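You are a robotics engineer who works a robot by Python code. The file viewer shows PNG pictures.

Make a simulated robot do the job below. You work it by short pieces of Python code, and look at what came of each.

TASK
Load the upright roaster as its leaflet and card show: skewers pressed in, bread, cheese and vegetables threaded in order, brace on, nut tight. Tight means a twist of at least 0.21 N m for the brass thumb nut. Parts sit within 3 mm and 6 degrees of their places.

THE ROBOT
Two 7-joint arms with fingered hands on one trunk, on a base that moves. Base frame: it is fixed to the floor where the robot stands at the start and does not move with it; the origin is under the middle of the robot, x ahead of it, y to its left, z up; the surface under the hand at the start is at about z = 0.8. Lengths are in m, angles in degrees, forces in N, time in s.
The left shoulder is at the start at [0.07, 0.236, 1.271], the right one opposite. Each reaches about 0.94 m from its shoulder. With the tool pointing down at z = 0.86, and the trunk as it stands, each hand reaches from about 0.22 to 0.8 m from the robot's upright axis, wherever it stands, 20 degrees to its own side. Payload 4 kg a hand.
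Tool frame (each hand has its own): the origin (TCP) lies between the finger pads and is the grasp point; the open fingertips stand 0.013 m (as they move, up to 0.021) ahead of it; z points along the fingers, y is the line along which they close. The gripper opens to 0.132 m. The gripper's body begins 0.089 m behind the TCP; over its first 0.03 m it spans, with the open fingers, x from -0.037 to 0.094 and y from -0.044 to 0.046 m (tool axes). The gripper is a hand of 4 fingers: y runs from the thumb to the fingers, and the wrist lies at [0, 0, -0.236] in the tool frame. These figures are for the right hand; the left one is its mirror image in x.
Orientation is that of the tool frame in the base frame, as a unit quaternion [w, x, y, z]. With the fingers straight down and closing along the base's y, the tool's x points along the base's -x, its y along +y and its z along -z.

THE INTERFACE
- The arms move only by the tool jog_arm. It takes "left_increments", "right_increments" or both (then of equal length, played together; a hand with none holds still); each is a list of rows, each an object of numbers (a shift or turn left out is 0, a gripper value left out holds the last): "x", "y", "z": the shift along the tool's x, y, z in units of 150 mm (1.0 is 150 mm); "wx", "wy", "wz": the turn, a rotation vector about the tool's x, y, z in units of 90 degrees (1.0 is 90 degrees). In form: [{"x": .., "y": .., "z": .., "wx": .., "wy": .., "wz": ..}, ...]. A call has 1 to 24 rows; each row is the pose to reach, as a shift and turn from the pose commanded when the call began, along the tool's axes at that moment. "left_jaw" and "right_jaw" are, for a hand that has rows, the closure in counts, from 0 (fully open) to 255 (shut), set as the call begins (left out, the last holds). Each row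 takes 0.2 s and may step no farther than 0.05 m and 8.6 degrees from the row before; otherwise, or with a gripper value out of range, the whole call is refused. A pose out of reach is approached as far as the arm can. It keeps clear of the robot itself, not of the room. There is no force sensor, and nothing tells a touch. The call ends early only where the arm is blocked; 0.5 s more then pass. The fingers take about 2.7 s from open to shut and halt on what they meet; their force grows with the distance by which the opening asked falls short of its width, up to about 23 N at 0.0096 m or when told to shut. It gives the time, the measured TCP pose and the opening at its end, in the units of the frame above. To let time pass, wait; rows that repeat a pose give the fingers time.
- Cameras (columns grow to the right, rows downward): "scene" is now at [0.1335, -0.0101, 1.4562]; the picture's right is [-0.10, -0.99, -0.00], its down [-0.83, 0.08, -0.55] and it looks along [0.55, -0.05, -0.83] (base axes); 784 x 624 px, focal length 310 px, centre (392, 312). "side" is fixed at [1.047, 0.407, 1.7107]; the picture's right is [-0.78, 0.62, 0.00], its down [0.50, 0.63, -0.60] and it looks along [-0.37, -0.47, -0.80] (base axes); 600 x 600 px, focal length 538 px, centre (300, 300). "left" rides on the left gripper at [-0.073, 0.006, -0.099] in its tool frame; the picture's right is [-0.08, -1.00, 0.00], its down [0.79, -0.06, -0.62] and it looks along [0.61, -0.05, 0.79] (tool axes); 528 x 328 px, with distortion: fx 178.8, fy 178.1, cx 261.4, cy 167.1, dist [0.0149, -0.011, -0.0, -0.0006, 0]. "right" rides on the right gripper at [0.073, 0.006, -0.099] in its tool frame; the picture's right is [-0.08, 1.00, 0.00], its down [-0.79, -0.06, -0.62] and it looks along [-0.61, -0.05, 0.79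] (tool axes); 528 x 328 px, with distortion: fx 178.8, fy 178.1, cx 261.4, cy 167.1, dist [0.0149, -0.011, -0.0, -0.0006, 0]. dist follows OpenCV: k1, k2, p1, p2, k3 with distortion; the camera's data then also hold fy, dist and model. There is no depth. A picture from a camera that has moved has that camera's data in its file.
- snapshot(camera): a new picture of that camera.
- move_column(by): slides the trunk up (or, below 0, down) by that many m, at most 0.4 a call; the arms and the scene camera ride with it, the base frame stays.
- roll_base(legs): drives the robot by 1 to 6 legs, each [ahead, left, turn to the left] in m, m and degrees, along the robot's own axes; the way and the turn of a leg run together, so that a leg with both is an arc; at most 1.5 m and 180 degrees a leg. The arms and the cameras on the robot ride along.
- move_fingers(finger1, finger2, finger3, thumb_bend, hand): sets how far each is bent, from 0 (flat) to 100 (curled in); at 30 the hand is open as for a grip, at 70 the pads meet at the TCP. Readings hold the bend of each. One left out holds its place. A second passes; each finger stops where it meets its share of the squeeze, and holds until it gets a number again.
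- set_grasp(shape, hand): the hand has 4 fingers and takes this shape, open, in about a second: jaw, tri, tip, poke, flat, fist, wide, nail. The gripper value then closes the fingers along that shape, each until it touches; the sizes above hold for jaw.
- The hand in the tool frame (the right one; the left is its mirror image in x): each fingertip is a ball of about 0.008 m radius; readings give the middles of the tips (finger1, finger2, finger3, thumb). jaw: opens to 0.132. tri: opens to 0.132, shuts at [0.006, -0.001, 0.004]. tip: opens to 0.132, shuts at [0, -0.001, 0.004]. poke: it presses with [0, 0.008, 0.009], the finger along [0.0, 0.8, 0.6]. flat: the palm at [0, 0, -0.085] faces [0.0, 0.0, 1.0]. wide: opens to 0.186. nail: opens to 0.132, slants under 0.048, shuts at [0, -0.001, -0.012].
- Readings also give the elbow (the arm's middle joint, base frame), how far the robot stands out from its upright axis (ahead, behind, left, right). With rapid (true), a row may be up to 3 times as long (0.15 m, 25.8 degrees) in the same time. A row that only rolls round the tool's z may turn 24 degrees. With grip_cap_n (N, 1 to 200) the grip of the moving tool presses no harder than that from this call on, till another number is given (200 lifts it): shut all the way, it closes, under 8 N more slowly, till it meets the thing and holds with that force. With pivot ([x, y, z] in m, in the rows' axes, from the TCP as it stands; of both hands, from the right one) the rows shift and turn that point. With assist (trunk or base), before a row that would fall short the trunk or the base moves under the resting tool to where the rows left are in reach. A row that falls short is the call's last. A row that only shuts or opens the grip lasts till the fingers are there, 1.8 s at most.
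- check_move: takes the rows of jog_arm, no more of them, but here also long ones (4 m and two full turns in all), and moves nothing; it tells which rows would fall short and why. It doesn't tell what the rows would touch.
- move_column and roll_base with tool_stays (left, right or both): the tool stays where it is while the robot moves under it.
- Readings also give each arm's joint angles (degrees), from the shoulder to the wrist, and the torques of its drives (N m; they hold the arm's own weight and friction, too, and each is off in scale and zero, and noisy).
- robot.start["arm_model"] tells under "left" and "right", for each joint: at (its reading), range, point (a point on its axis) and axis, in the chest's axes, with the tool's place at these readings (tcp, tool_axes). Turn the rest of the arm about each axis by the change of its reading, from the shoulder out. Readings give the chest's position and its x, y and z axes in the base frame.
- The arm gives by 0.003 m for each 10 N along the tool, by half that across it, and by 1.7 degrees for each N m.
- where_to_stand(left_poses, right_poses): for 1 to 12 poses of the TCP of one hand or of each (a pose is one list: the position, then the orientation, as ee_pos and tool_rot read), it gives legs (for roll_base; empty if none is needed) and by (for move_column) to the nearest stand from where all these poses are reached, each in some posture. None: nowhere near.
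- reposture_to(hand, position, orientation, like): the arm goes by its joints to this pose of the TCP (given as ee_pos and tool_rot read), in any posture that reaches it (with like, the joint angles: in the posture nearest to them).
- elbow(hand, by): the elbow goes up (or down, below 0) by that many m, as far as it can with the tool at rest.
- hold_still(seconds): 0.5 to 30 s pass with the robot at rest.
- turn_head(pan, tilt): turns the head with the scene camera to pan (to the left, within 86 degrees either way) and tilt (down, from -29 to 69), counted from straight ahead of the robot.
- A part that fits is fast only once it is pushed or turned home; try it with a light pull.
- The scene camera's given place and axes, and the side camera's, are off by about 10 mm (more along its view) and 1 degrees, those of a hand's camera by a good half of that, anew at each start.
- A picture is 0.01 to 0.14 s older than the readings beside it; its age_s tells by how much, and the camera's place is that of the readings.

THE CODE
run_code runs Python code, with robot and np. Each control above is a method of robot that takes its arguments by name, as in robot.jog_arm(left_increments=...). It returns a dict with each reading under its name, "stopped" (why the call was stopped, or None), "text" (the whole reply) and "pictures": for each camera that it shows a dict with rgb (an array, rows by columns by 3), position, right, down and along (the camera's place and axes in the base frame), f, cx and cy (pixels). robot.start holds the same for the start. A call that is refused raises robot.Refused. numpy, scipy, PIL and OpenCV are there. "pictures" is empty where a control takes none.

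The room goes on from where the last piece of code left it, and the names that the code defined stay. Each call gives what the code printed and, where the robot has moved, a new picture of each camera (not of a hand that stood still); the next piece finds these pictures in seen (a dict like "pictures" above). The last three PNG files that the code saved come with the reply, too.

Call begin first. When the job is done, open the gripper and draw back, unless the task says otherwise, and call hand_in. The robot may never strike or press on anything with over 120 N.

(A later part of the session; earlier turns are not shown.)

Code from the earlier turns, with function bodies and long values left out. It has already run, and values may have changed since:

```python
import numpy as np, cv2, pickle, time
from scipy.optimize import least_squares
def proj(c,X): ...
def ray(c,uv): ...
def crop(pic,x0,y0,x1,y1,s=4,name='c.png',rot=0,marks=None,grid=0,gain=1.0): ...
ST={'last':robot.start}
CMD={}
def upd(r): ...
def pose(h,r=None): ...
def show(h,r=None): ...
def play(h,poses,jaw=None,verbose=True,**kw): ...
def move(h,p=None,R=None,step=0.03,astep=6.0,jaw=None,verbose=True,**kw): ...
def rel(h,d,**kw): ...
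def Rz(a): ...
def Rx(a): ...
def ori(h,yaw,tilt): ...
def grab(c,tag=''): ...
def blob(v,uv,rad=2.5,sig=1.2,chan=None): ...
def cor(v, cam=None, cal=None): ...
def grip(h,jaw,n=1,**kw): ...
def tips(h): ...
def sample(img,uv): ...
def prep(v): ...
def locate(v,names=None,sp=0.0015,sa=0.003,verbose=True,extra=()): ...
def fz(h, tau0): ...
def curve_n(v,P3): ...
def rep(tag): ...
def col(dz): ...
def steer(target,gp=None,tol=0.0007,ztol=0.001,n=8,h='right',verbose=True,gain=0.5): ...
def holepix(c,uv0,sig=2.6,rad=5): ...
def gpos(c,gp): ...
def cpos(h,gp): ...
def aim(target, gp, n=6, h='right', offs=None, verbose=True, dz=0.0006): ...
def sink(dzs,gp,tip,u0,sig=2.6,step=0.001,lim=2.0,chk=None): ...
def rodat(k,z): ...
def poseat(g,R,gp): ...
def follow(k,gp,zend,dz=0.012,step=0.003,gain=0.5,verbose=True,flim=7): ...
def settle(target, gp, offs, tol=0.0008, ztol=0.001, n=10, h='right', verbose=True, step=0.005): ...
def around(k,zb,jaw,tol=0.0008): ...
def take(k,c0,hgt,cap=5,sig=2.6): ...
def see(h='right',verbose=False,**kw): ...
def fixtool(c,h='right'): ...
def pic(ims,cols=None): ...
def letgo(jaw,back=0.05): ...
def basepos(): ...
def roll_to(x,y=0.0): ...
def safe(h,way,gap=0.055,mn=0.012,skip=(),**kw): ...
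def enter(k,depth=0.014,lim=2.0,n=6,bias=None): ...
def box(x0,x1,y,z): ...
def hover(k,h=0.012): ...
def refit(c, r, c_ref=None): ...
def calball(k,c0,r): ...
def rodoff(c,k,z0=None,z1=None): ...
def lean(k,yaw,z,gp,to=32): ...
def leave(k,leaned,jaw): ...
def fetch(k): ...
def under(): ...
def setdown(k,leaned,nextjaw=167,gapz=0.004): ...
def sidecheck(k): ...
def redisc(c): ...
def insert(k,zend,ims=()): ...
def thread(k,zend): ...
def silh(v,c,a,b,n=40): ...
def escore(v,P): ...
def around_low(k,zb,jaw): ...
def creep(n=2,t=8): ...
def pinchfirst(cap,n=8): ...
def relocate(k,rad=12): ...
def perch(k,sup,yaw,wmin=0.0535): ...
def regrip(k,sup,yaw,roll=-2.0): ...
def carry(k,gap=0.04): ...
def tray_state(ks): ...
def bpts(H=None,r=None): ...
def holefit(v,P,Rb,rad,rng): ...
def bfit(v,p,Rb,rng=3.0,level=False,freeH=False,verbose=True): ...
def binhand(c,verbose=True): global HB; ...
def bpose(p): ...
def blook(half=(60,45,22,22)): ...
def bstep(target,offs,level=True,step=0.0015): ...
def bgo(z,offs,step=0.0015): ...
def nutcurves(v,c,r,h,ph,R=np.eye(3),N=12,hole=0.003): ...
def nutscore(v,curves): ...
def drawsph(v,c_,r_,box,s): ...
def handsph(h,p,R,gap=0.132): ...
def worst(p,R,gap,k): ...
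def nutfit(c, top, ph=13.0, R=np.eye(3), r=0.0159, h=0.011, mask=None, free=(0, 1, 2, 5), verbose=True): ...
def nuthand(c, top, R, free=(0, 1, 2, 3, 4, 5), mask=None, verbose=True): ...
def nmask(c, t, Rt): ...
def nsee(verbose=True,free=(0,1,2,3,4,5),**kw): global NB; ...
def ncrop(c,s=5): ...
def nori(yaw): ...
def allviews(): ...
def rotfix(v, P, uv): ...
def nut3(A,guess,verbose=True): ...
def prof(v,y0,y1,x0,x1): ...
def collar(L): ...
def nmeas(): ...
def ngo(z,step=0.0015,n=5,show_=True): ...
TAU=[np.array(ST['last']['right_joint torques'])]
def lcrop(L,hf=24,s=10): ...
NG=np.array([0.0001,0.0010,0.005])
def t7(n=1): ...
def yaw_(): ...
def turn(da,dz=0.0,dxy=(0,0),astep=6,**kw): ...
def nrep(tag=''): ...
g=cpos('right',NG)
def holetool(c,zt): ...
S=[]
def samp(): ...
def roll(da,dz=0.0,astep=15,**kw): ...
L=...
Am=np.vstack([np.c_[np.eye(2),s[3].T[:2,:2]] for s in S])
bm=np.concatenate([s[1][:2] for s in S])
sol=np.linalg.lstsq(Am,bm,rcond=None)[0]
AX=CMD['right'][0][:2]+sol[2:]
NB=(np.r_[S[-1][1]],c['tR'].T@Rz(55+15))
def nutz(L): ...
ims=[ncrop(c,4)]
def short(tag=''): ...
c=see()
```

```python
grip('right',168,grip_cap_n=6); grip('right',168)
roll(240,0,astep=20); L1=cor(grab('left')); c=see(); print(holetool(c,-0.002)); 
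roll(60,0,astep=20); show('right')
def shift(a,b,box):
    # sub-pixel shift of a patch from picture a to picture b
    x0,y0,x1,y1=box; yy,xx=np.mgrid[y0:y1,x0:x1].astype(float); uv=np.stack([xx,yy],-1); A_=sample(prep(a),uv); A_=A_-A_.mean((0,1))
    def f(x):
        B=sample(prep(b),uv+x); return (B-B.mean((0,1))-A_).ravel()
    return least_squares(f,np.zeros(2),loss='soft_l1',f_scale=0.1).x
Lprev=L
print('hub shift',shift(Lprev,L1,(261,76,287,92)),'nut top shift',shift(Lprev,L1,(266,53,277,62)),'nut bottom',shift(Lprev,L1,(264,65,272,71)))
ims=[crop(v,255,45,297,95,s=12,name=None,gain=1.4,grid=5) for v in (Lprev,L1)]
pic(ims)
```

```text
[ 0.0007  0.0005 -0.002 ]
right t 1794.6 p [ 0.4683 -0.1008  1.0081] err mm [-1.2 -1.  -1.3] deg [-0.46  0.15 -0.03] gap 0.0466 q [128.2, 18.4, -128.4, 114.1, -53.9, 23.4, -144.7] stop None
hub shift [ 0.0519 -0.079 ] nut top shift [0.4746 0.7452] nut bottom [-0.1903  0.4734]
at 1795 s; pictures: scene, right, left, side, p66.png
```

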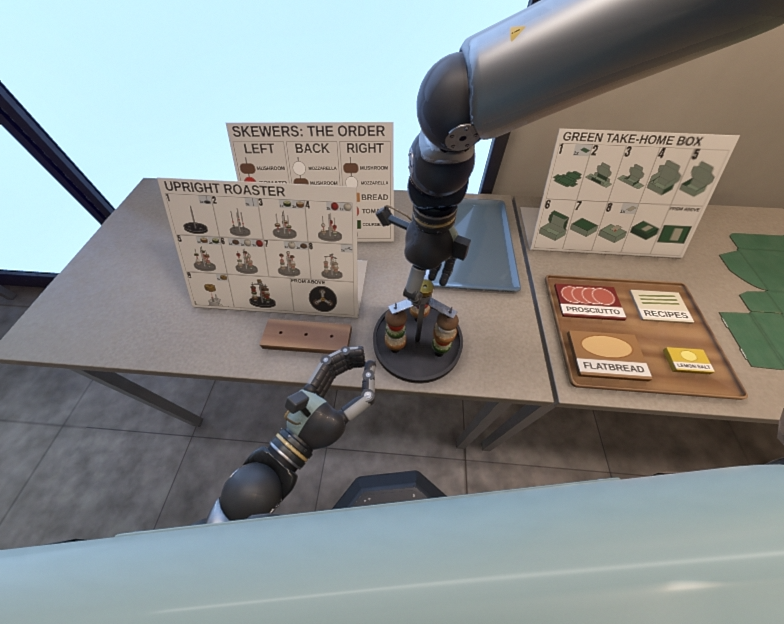

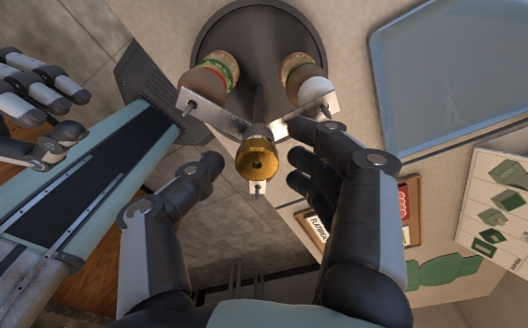

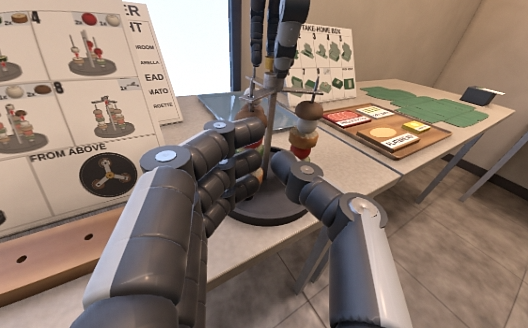

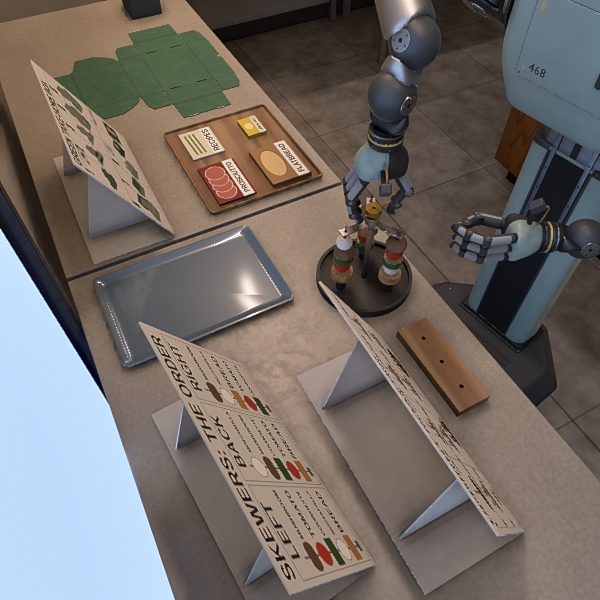

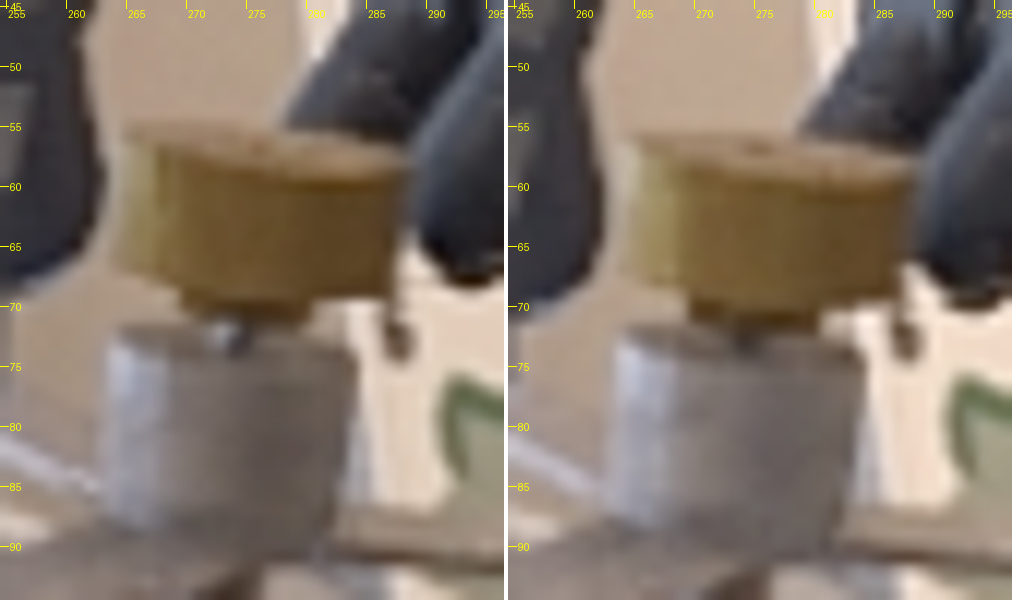

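```python
LS=[Lprev,L1]; TOT=[543]
def stroke(cap=6,lim=0.13,n=10,quiet_=True):
    for i in range(2): grip('right',255,grip_cap_n=cap)
    TAU[0]=np.array(ST['last']['right_joint torques']); log=[]; hit=False; done=0
    for i in range(n):
        roll(-30,-0.00008,astep=10); r=ST['last']; F=fz('right',TAU[0]); t=r['right_joint torques'][6]; done+=30
        log.append((t,F.tolist()))
        if t>lim or np.abs(F[:2]).max()>8: hit=True; break
    TOT[0]+=done; print('stroke',done,'t7',[l[0] for l in log],'F',[l[1] for l in log[::3]],'tips',(np.array(r['right_fingertips'])*1e3).round(1).tolist())
    return hit,done
def back(done=300):
    grip('right',168); grip('right',168); L=None
    if done>60:
        roll(done-60,0,astep=20); L=cor(grab('left')); roll(60,0,astep=20); LS.append(L)
        print('nut down px vs first',(shift(LS[0],L,(266,53,277,62))-shift(LS[0],L,(261,76,287,92))).round(2))
    else: roll(done,0,astep=20)
    return L
for k in range(2):
    hit,done=stroke()
    if hit: break
    back(done)
pic([crop(v,255,45,297,95,s=9,name=None,gain=1.4,grid=5) for v in LS[-4:]])
```

```text
stroke 300 t7 [0.03, 0.02, -0.02, 0.0, -0.06, 0.01, 0.0, -0.01, -0.05, 0.09] F [[-1.5, -0.2, -0.9], [6.0, 0.8, -2.6], [6.4, -3.4, -2.6], [-0.8, -3.5, -3.3]] tips [[23.3, 0.2, 3.1], [-0.9, 22.5, 4.5], [-23.3, 2.4, 4.3], [-0.5, -21.4, 2.7]]
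nut down px vs first [0.46 1.5 ]
stroke 300 t7 [-0.08, -0.05, 0.0, -0.04, 0.01, -0.01, -0.08, 0.03, 0.01, -0.04] F [[-1.7, 0.2, 0.8], [2.3, -0.2, -1.7], [5.8, -2.6, -1.1], [0.0, -2.6, -3.2]] tips [[23.4, -1.2, 4.3], [-0.2, 21.6, 4.7], [-22.3, -0.7, 3.6], [0.2, -20.8, 3.3]]
nut down px vs first [0.06 2.25]
at 1833 s; pictures: scene, left, side, p67.png
```

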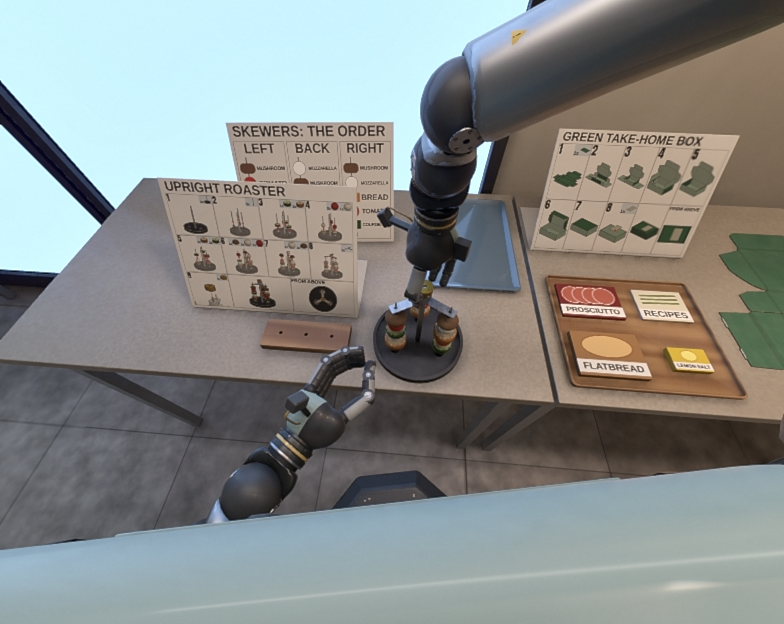

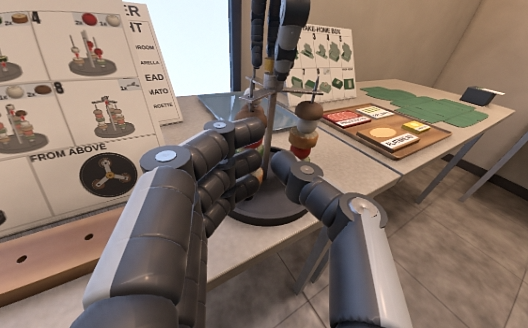

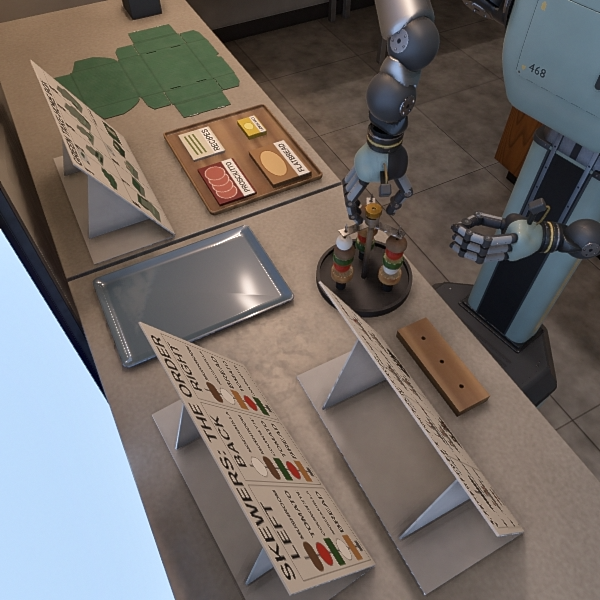

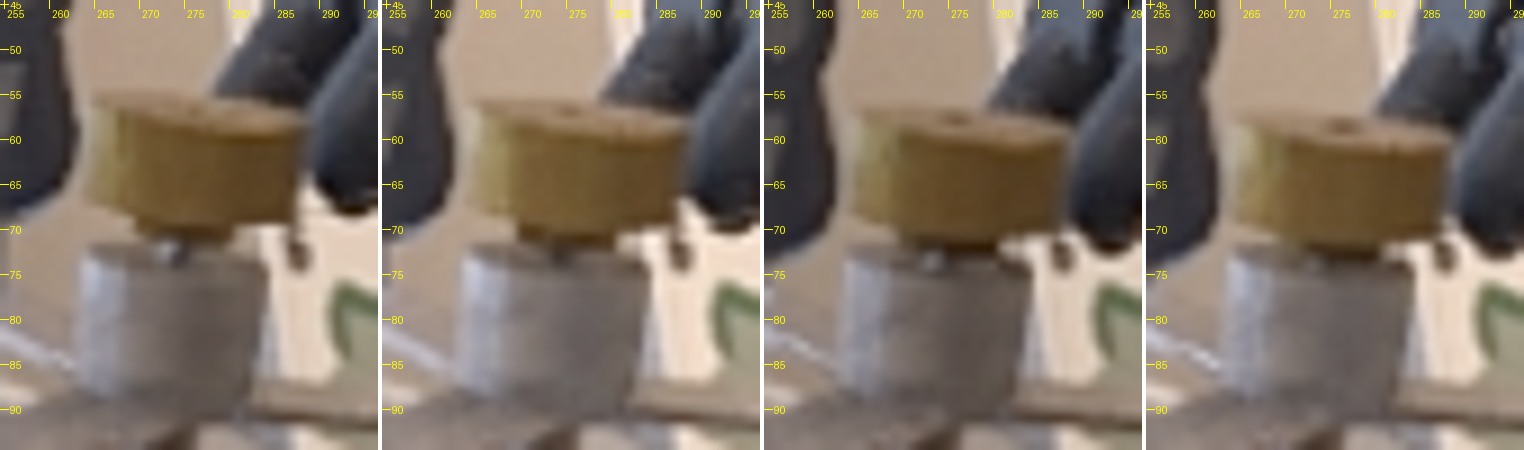

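```python
for k in range(2):
    hit,done=stroke(cap=7,lim=0.115)
    if hit: break
    back(done)
print('hit',hit,'total',TOT,'rest',t7(5)); show('right'); c=see(); L=cor(grab('left'))
pic([crop(v,255,45,297,95,s=9,name=None,gain=1.4,grid=5) for v in LS[-2:]+[L]]+[ncrop(c,4)])
```

```text
stroke 120 t7 [-0.04, 0.04, 0.0, -0.01] F [[-0.4, 1.0, -2.5], [8.2, 1.3, -4.3]] tips [[23.3, 3.2, 4.2], [-0.6, 23.2, 4.9], [-22.6, 3.0, 3.7], [-0.3, -21.1, 3.7]]
hit True total [1263] rest [0.02 0.02 0.05 0.05 0.09]
right t 1841.4 p [ 0.4701 -0.0992  1.0057] err mm [ 0.6  0.6 -1.8] deg [-0.06 -0.1   0.01] gap 0.0163 q [119.5, 23.3, -117.3, 112.8, -66.0, 19.0, -28.3] stop None
at 1841 s; pictures: scene, right, left, side, p68.png
```

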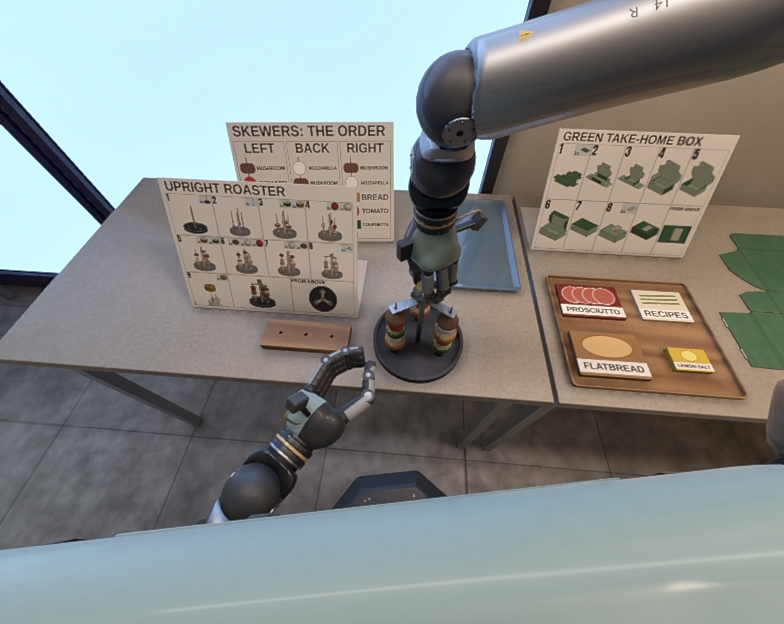

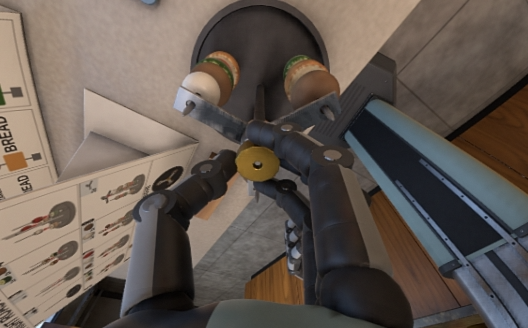

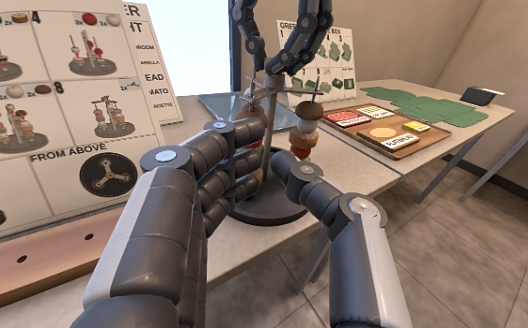

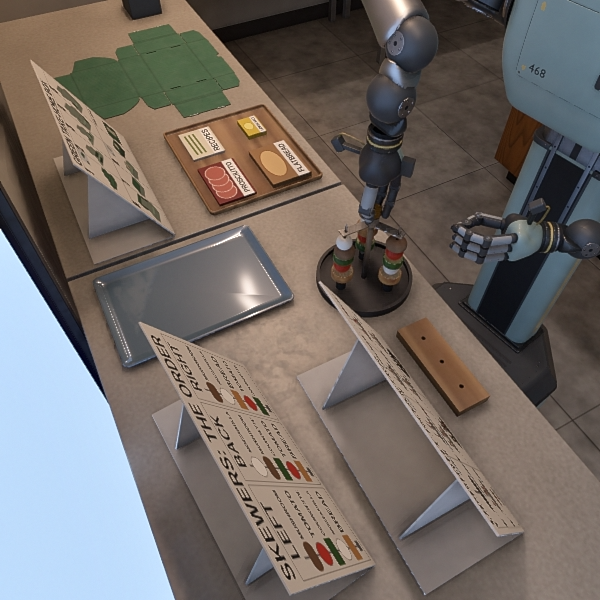

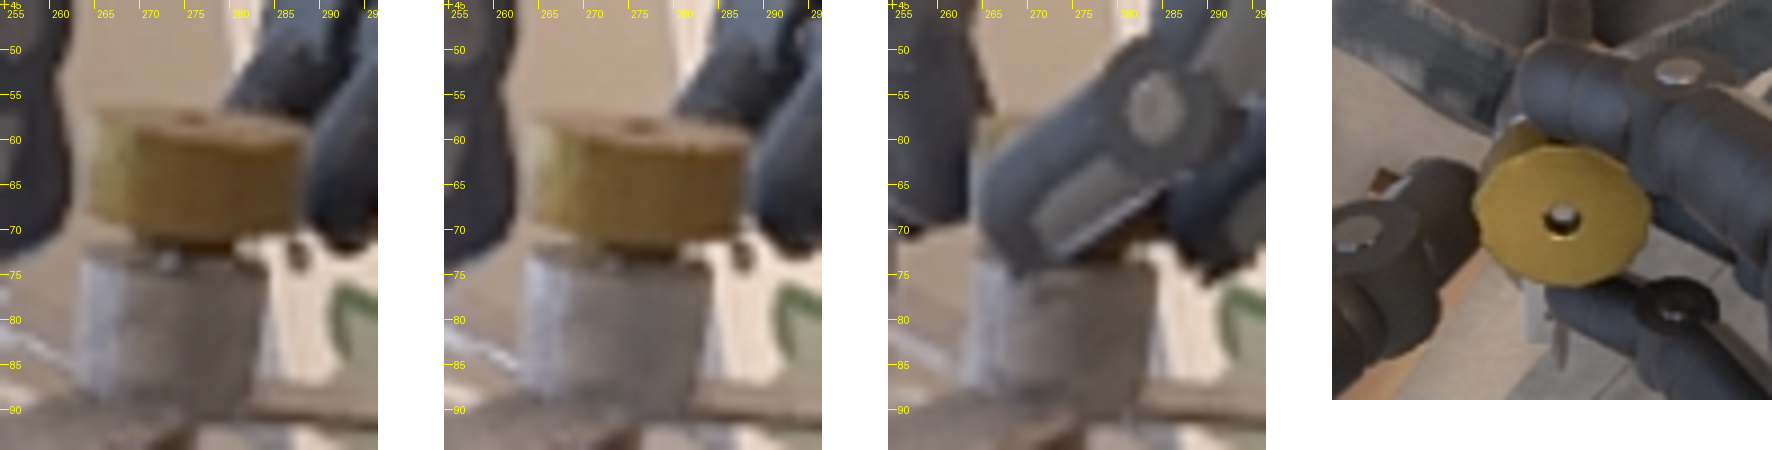

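```python
def tq(n=3):
    out=[]
    for i in range(n): out.append(upd(robot.hold_still(seconds=0.5))['right_joint torques'])
    return np.mean(out,0)
ta=tq(); grip('right',168); grip('right',168); tb=tq(); print('gripped-open',(ta-tb).round(2),'force change on opening',fz('right',ta),'vs start',fz('right',TAU[0]))
c=see(); print(holetool(c,-0.002))
roll(120,0,astep=20); BASE=[]; TAU[0]=tq(2)
for i in range(10):
    roll(-30,0,astep=10); r=ST['last']; c=see(); h=holetool(c,-0.002); BASE.append((np.array(r['right_joint torques']),np.array(r['right_joint angles']))); print(round(yaw_()),fz('right',TAU[0]),r['right_joint torques'][6],None if h is None else (h*1e3).round(1))
roll(300,0,astep=20); show('right')
```

```text
gripped-open [-0.88  0.28 -1.38  1.29 -0.77  0.6   0.01] force change on opening [-3.  -2.7 -0.1] vs start [ 4.6 -1.7 -3.7]
[-0.0022  0.0002 -0.002 ]
25 [ 0.9 -1.4 -0.6] -0.03 [-1.4  3.3 -2. ]
355 [ 1.3 -1.  -1.9] -0.12 [-0.3  1.  -2. ]
324 [ 1.8 -0.9 -1.4] -0.08 [-0.9  1.7 -2. ]
295 [ 1.4 -2.2 -1.1] 0.02 [-1.9  0.2 -2. ]
265 [ 3.7 -1.6 -4.1] -0.07 [-1.2 -0.5 -2. ]
235 [ 3.1 -1.9 -5.2] -0.11 [-3.  0. -2.]
205 [ 3.1 -2.  -3.9] -0.03 [-2.3  0.2 -2. ]
174 [ 2.6 -2.4 -3.7] -0.01 [-3.1  0.6 -2. ]
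145 [ 3.6 -1.2 -5.9] -0.07 [-3.2 -0.2 -2. ]
115 [ 2.7 -2.5 -3.1] -0.06 [-2.1  1.  -2. ]
right t 1864.9 p [ 0.4705 -0.0999  1.0067] err mm [ 1.  -0.1 -0.8] deg [-0.46  0.15 -0.03] gap 0.0452 q [128.2, 18.0, -129.0, 113.8, -53.2, 23.4, -144.6] stop None
at 1865 s; pictures: scene, right, left, side
```

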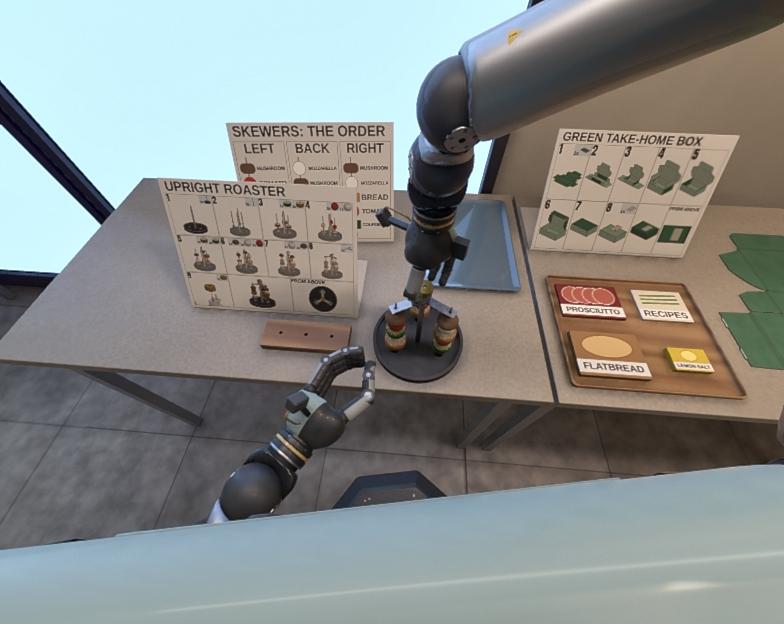

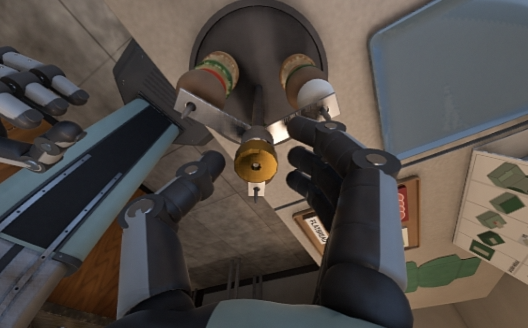

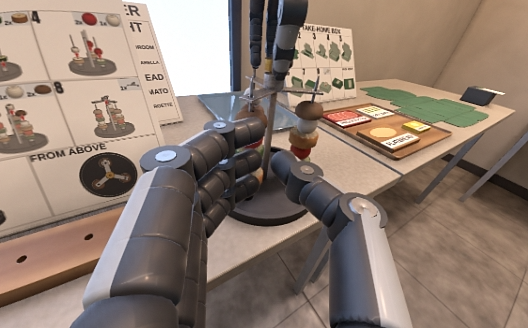

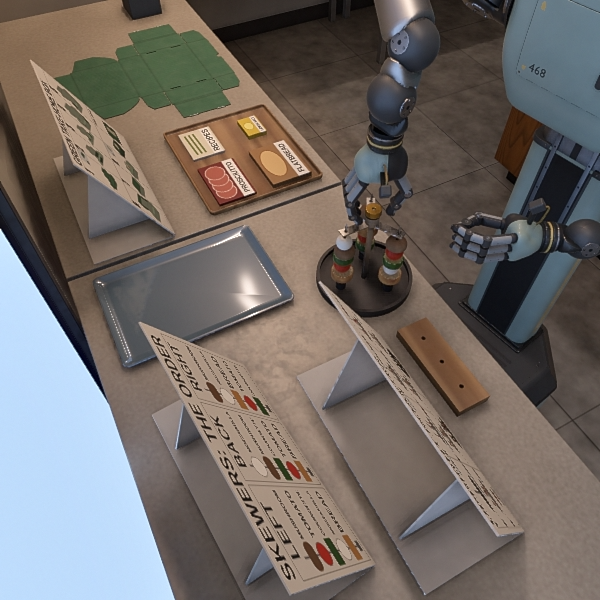

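```python
rel('right',[0.0008,-0.0006,0.0012],verbose=False); T0=-0.055
def Fnet(i): return fz('right',BASE[i][0])
def stroke(cap=6,lim=0.115,n=10):
    for i in range(2): grip('right',255,grip_cap_n=cap)
    log=[]; hit=False; done=0
    for i in range(n):
        roll(-30,-0.00008,astep=10); r=ST['last']; F=Fnet(i); t=r['right_joint torques'][6]; done+=30
        log.append((t,F.tolist()))
        if t>lim or np.abs(F[:2]).max()>8: hit=True; break
    TOT[0]+=done; print('stroke',done,'t7',[l[0] for l in log],'F',[l[1] for l in log],'tips',(np.array(r['right_fingertips'])*1e3).round(1).tolist())
    return hit,done
for k in range(2):
    hit,done=stroke()
    if hit: break
    back(done)
print('hit',hit,'total',TOT,'rest',t7(5)); show('right'); c=see(); L=cor(grab('left'))
pic([crop(v,255,45,297,95,s=9,name=None,gain=1.4,grid=5) for v in LS[-2:]+[L]]+[ncrop(c,4)])
```

```text
stroke 300 t7 [0.0, -0.02, 0.0, -0.07, 0.02, 0.06, 0.01, 0.06, -0.01, 0.02] F [[-0.5, 0.3, 1.1], [2.1, 0.9, -1.1], [1.5, -0.2, -2.0], [2.0, 0.5, -2.7], [1.8, -1.1, -0.9], [-1.7, -2.1, 3.0], [-1.7, -2.1, 1.6], [-2.8, -1.2, 0.3], [-1.1, 0.3, 1.1], [-3.0, 2.0, -0.7]] tips [[23.4, 4.5, 4.3], [0.3, 22.2, 5.2], [-23.2, 4.0, 3.9], [0.1, -23.2, 2.9]]
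nut down px vs first [0.57 3.29]
stroke 60 t7 [0.04, 0.16] F [[-2.4, 2.2, 0.1], [-1.5, 2.4, 0.5]] tips [[22.7, 2.0, 3.8], [0.0, 23.4, 4.9], [-23.3, 5.6, 3.2], [-0.1, -22.0, 3.1]]
hit True total [1623] rest [0.06 0.03 0.09 0.06 0.07]
right t 1892.0 p [ 0.4676 -0.0991  1.0054] err mm [-2.7  1.3 -2.4] deg [ 0.11 -0.12  0.04] gap 0.0175 q [123.5, 21.5, -122.5, 113.4, -60.4, 21.1, -86.9] stop None
at 1892 s; pictures: scene, right, left, side, p69.png
```

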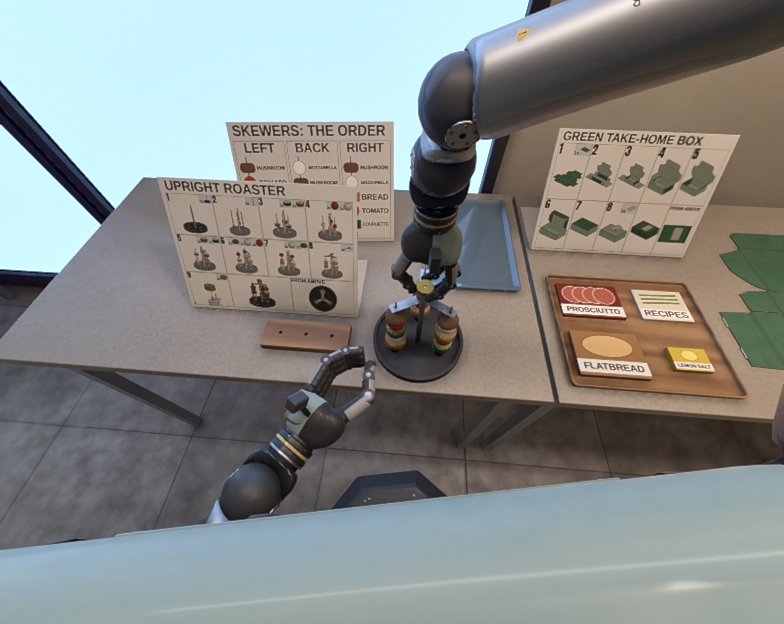

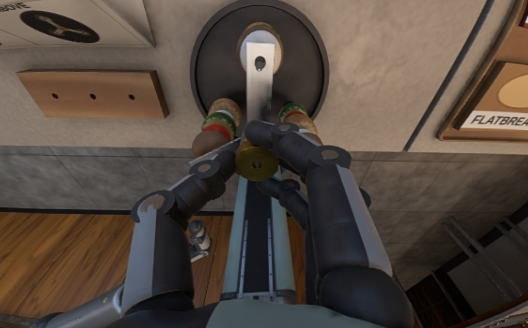

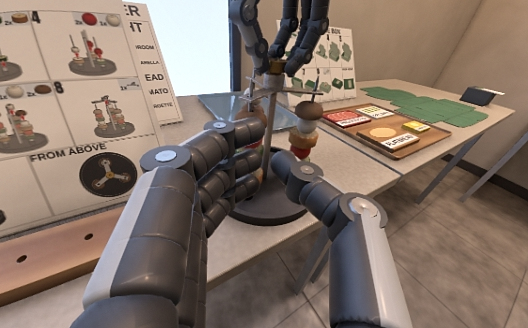

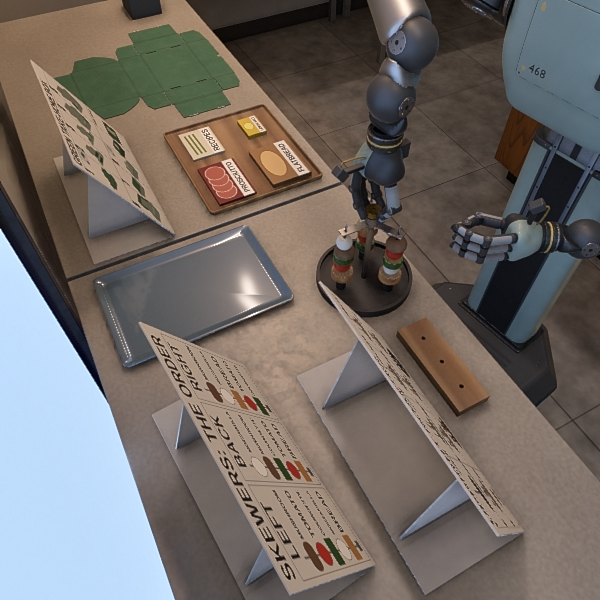

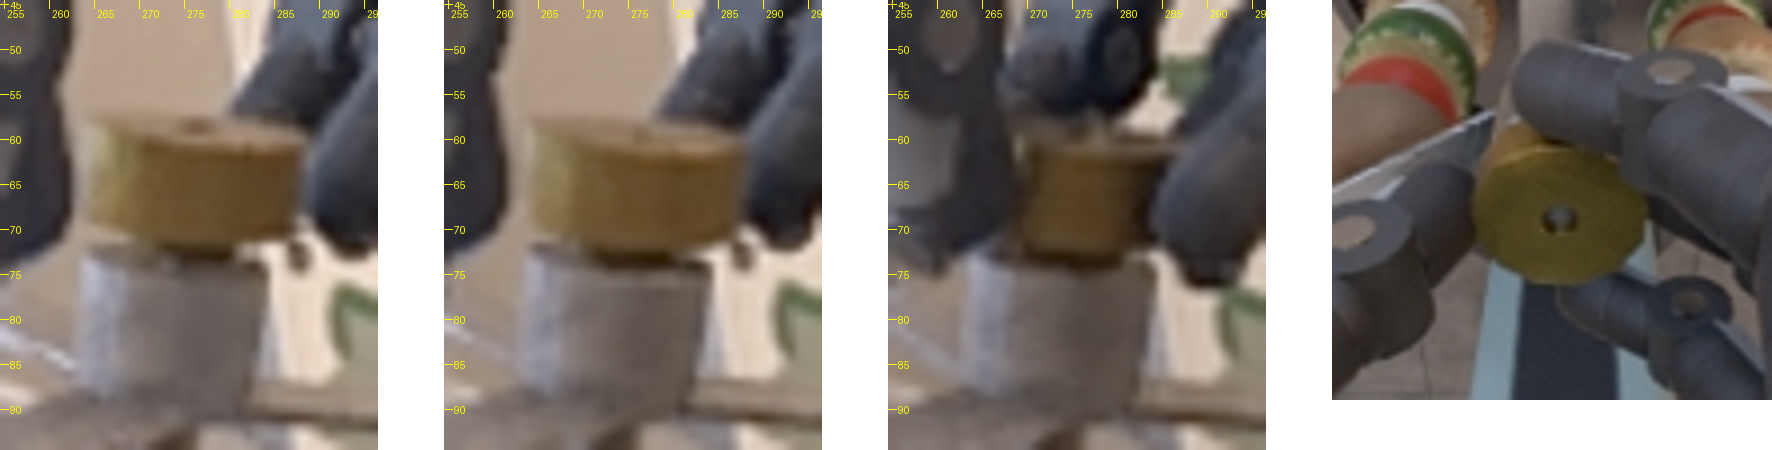

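```python
def tstate(tag='',n=3):
    t=tq(n); r=dict(ST['last']); r['right_joint torques']=t.tolist(); keep=ST['last']; ST['last']=r; F=fz('right',BASE[1][0]); ST['last']=keep
    print(tag,'yaw',round(yaw_(),1),'twist',round(t[6]-T0,3),'F',F,'tips',(np.array(r['right_fingertips'])*1e3).round(1).tolist()); return t[6]-T0,F
RB0=dict(scene=locate(cor(grab('scene')),verbose=False),side=locate(cor(grab('side')),verbose=False))
tstate('cap 6'); ims=[]
grip('right',255,grip_cap_n=14); grip('right',255); tw,F=tstate('cap 14'); ims.append(ncrop(see(),3.5))
for i in range(5):
    if np.abs(F[:2]).max()>7 or tw>0.30: break
    roll(-5,0,astep=2.5); t_now=ST['last']['right_joint torques'][6]-T0; tw,F=tstate('at once %.2f'%t_now); ims.append(ncrop(see(),3.5))
pic(ims,3)
```

```text
cap 6 yaw 354.8 twist 0.122 F [-0.4  3.1 -0.4] tips [[23.7, 2.8, 5.0], [0.0, 23.4, 4.9], [-23.3, 5.6, 3.2], [-0.1, -22.0, 3.1]]
cap 14 yaw 355.0 twist 0.128 F [-0.5  5.3 -1.5] tips [[23.1, -0.3, 4.1], [0.0, 23.4, 4.9], [-23.0, 2.0, 1.9], [-0.4, -20.7, 4.5]]
at once 0.21 yaw 349.9 twist 0.155 F [-0.6  6.  -2. ] tips [[23.1, -0.3, 4.1], [0.0, 23.4, 4.9], [-23.0, 2.0, 1.9], [-0.1, -20.5, 3.0]]
at once 0.23 yaw 344.9 twist 0.142 F [ 0.5  5.3 -3.1] tips [[23.1, -0.3, 4.1], [0.0, 23.4, 4.9], [-23.0, 2.0, 1.9], [-0.1, -20.5, 3.0]]
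at once 0.21 yaw 340.0 twist 0.162 F [ 0.2  3.6 -2.2] tips [[23.7, 0.9, 5.5], [0.0, 23.4, 4.9], [-23.0, 2.0, 1.9], [0.2, -20.1, 2.9]]
at once 0.18 yaw 335.0 twist 0.212 F [ 1.2  5.8 -2.2] tips [[22.8, 2.3, 5.6], [0.0, 23.4, 4.9], [-23.0, 2.0, 1.9], [-0.1, -20.7, 3.0]]
at once 0.14 yaw 330.1 twist 0.182 F [ 1.1  4.9 -2.6] tips [[22.8, 2.3, 5.6], [0.0, 23.4, 4.9], [-22.3, 0.6, 1.9], [-0.1, -20.7, 3.0]]
at 1907 s; pictures: scene, right, left, side, p70.png
```

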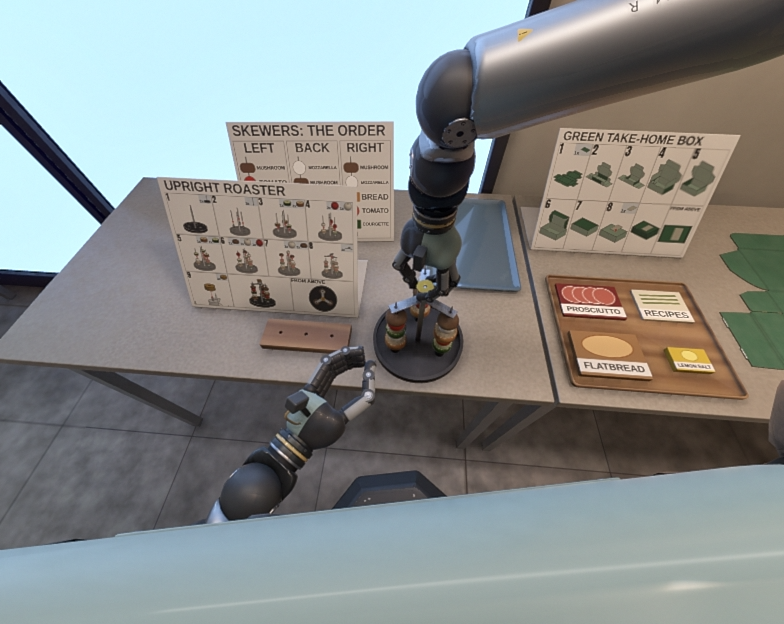

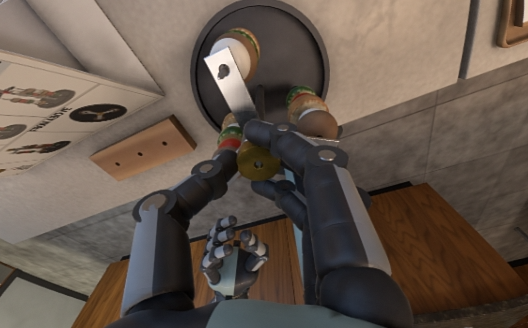

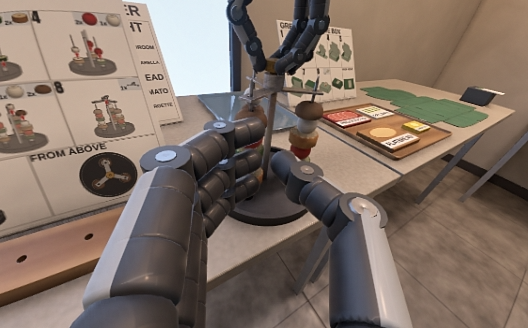

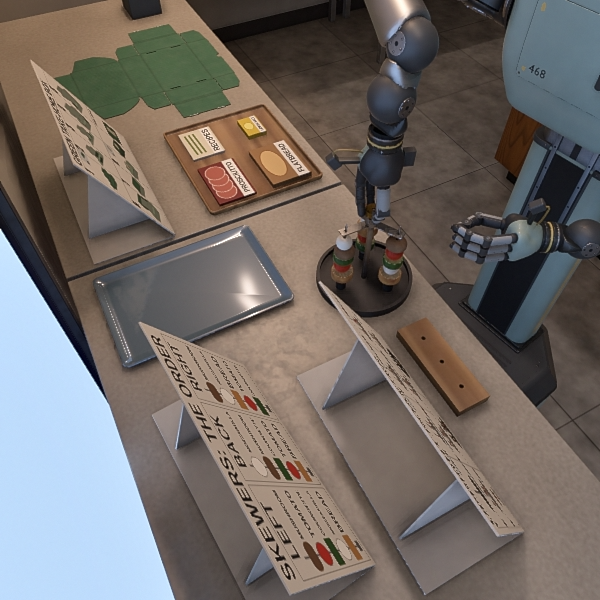

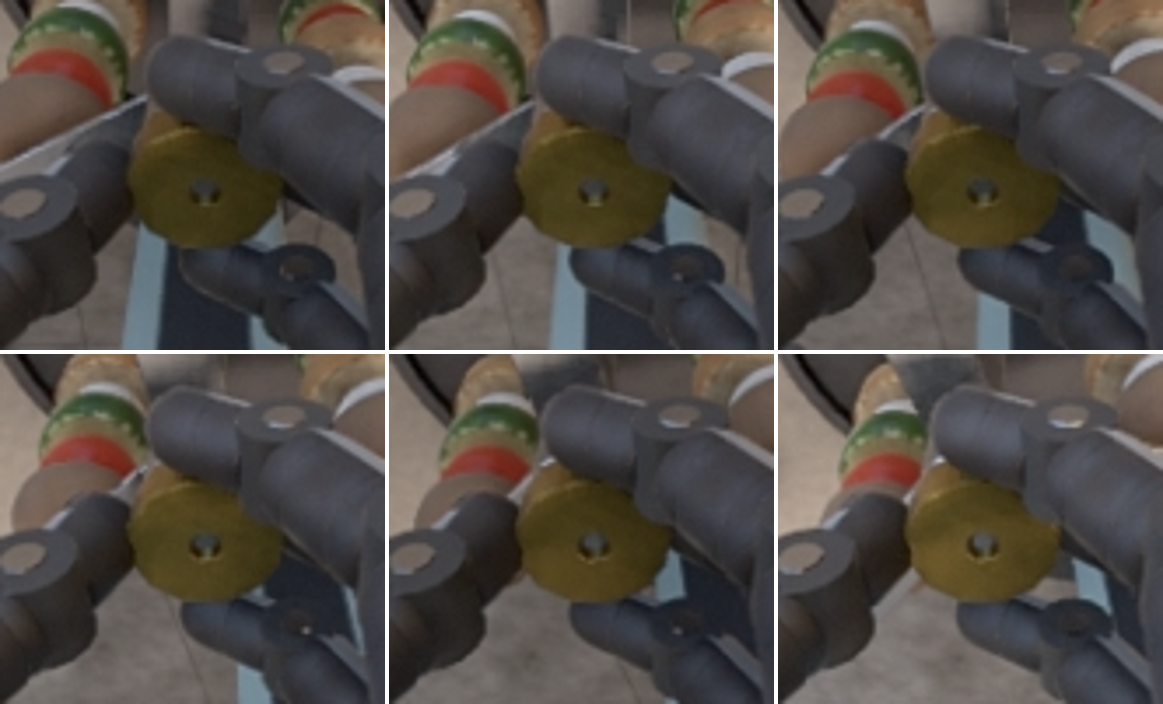

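```python
def phase(c,zt=-0.0025):
    # nut corner angle in the tool frame (mod 30), from the far and left outline
    best=[]
    t0=np.array([-0.0005,0.002,zt]); u=proj(c,gpos(c,t0))
    mk=lambda U:((U[:,1]-u[1]>-4)&(U[:,0]-u[0]>-19)&(U[:,0]-u[0]<20))|((U[:,0]-u[0]<-2)&(U[:,1]-u[1]<-8)&(U[:,1]-u[1]>-18))
    for ph in (0,10,20):
        R_=c['tR']@np.diag([1,-1,-1.])@Rz(ph); p_,Rn,U=nutfit(c,gpos(c,t0),0,R_,mask=mk,free=(0,1,2,5),verbose=False)
        cv=nutcurves(c,p_,0.0159,0.011,0,Rn,hole=0.0032); UN=[curve_n(c,P) for P in cv]; U=np.vstack([a for a,b in UN]); N=np.vstack([b for a,b in UN]); k=mk(U); img=prep(c)
        s=np.sqrt(np.minimum(np.linalg.norm(sample(img,U[k]+0.5*N[k])-sample(img,U[k]-0.5*N[k]),axis=-1),0.6)).mean()
        Rt=(c['tR']@np.diag([1,-1,-1.])).T@Rn; best.append((s,np.degrees(np.arctan2(Rt[1,0],Rt[0,0]))%30,c['tR'].T@(p_-c['tp']),U[k]))
    b=max(best,key=lambda x:x[0]); c['U']=b[3]; return round(float(b[1]),1),(b[2]*1e3).round(1),round(float(b[0]),2)
rel('right',[0.0002,0.0010,0],verbose=False); tw,F=tstate('eased'); c=see(); print('   ',phase(c)); ims=[ncrop(c,3.5)]; HIST=[]
for i in range(7):
    if np.abs(F[:2]).max()>7.5 or tw>0.29: break
    roll(-8,0,astep=2.7); t_now=ST['last']['right_joint torques'][6]-T0; tw,F=tstate('at once %.2f'%t_now,4); c=see(); ph=phase(c); print('   ',ph); ims.append(ncrop(c,3.5)); HIST.append((yaw_(),tw,ph[0]))
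pic(ims,4)
```

```text
eased yaw 330.2 twist 0.165 F [ 0.9  2.5 -2.3] tips [[22.8, 2.3, 5.6], [0.0, 23.4, 4.9], [-23.2, 1.9, 2.3], [0.3, -19.6, 2.6]]
    (23.8, array([ 0.9,  3.2, -3.6]), 0.64)
at once 0.26 yaw 322.1 twist 0.192 F [ 1.   1.2 -2.5] tips [[22.7, 0.8, 5.6], [0.7, 23.9, 5.2], [-23.2, 0.6, 1.9], [0.3, -19.6, 2.6]]
    (25.7, array([ 0.6,  3.3, -3.3]), 0.67)
at once 0.34 yaw 314.0 twist 0.208 F [ 1.   1.2 -2.2] tips [[22.7, 0.8, 5.6], [0.7, 23.9, 5.2], [-23.2, 0.6, 1.9], [0.3, -19.6, 2.6]]
    (24.1, array([ 1.1,  3.6, -3.7]), 0.71)
at once 0.07 yaw 305.9 twist 0.082 F [ 4.9  3.7 -3.6] tips [[23.1, 0.0, 4.0], [-0.1, 22.1, 4.4], [-23.2, 0.6, 1.9], [-0.5, -21.4, 3.4]]
    (20.8, array([ 1.3,  3.1, -3.5]), 0.72)
at once 0.08 yaw 297.9 twist 0.06 F [ 4.1  2.3 -3.1] tips [[22.8, -1.8, 3.3], [0.4, 21.6, 4.0], [-23.2, 0.6, 1.9], [-0.4, -20.7, 2.9]]
    (1.6, array([ 0.9,  3. , -3.1]), 0.71)
at once 0.20 yaw 289.9 twist 0.142 F [ 3.8  0.7 -0.7] tips [[23.4, -2.5, 3.2], [0.4, 21.6, 4.0], [-23.2, 0.6, 1.9], [-0.4, -20.7, 2.9]]
    (7.8, array([ 1.9,  3.2, -4. ]), 0.68)
at once 0.20 yaw 282.0 twist 0.218 F [ 4.2  2.5 -1.4] tips [[23.6, -2.7, 2.9], [0.4, 21.6, 4.0], [-23.2, 0.6, 1.9], [-0.4, -20.7, 2.9]]
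    (13.4, array([ 0.7,  3. , -3. ]), 0.69)
at once 0.29 yaw 274.3 twist 0.255 F [ 3.9  0.6 -0.5] tips [[23.6, -2.7, 2.9], [-0.3, 23.0, 5.5], [-23.2, 0.6, 1.9], [0.1, -18.9, 3.3]]
    (16.2, array([ 0.3,  3.2, -3.1]), 0.68)
at 1930 s; pictures: scene, right, left, side, p71.png
```

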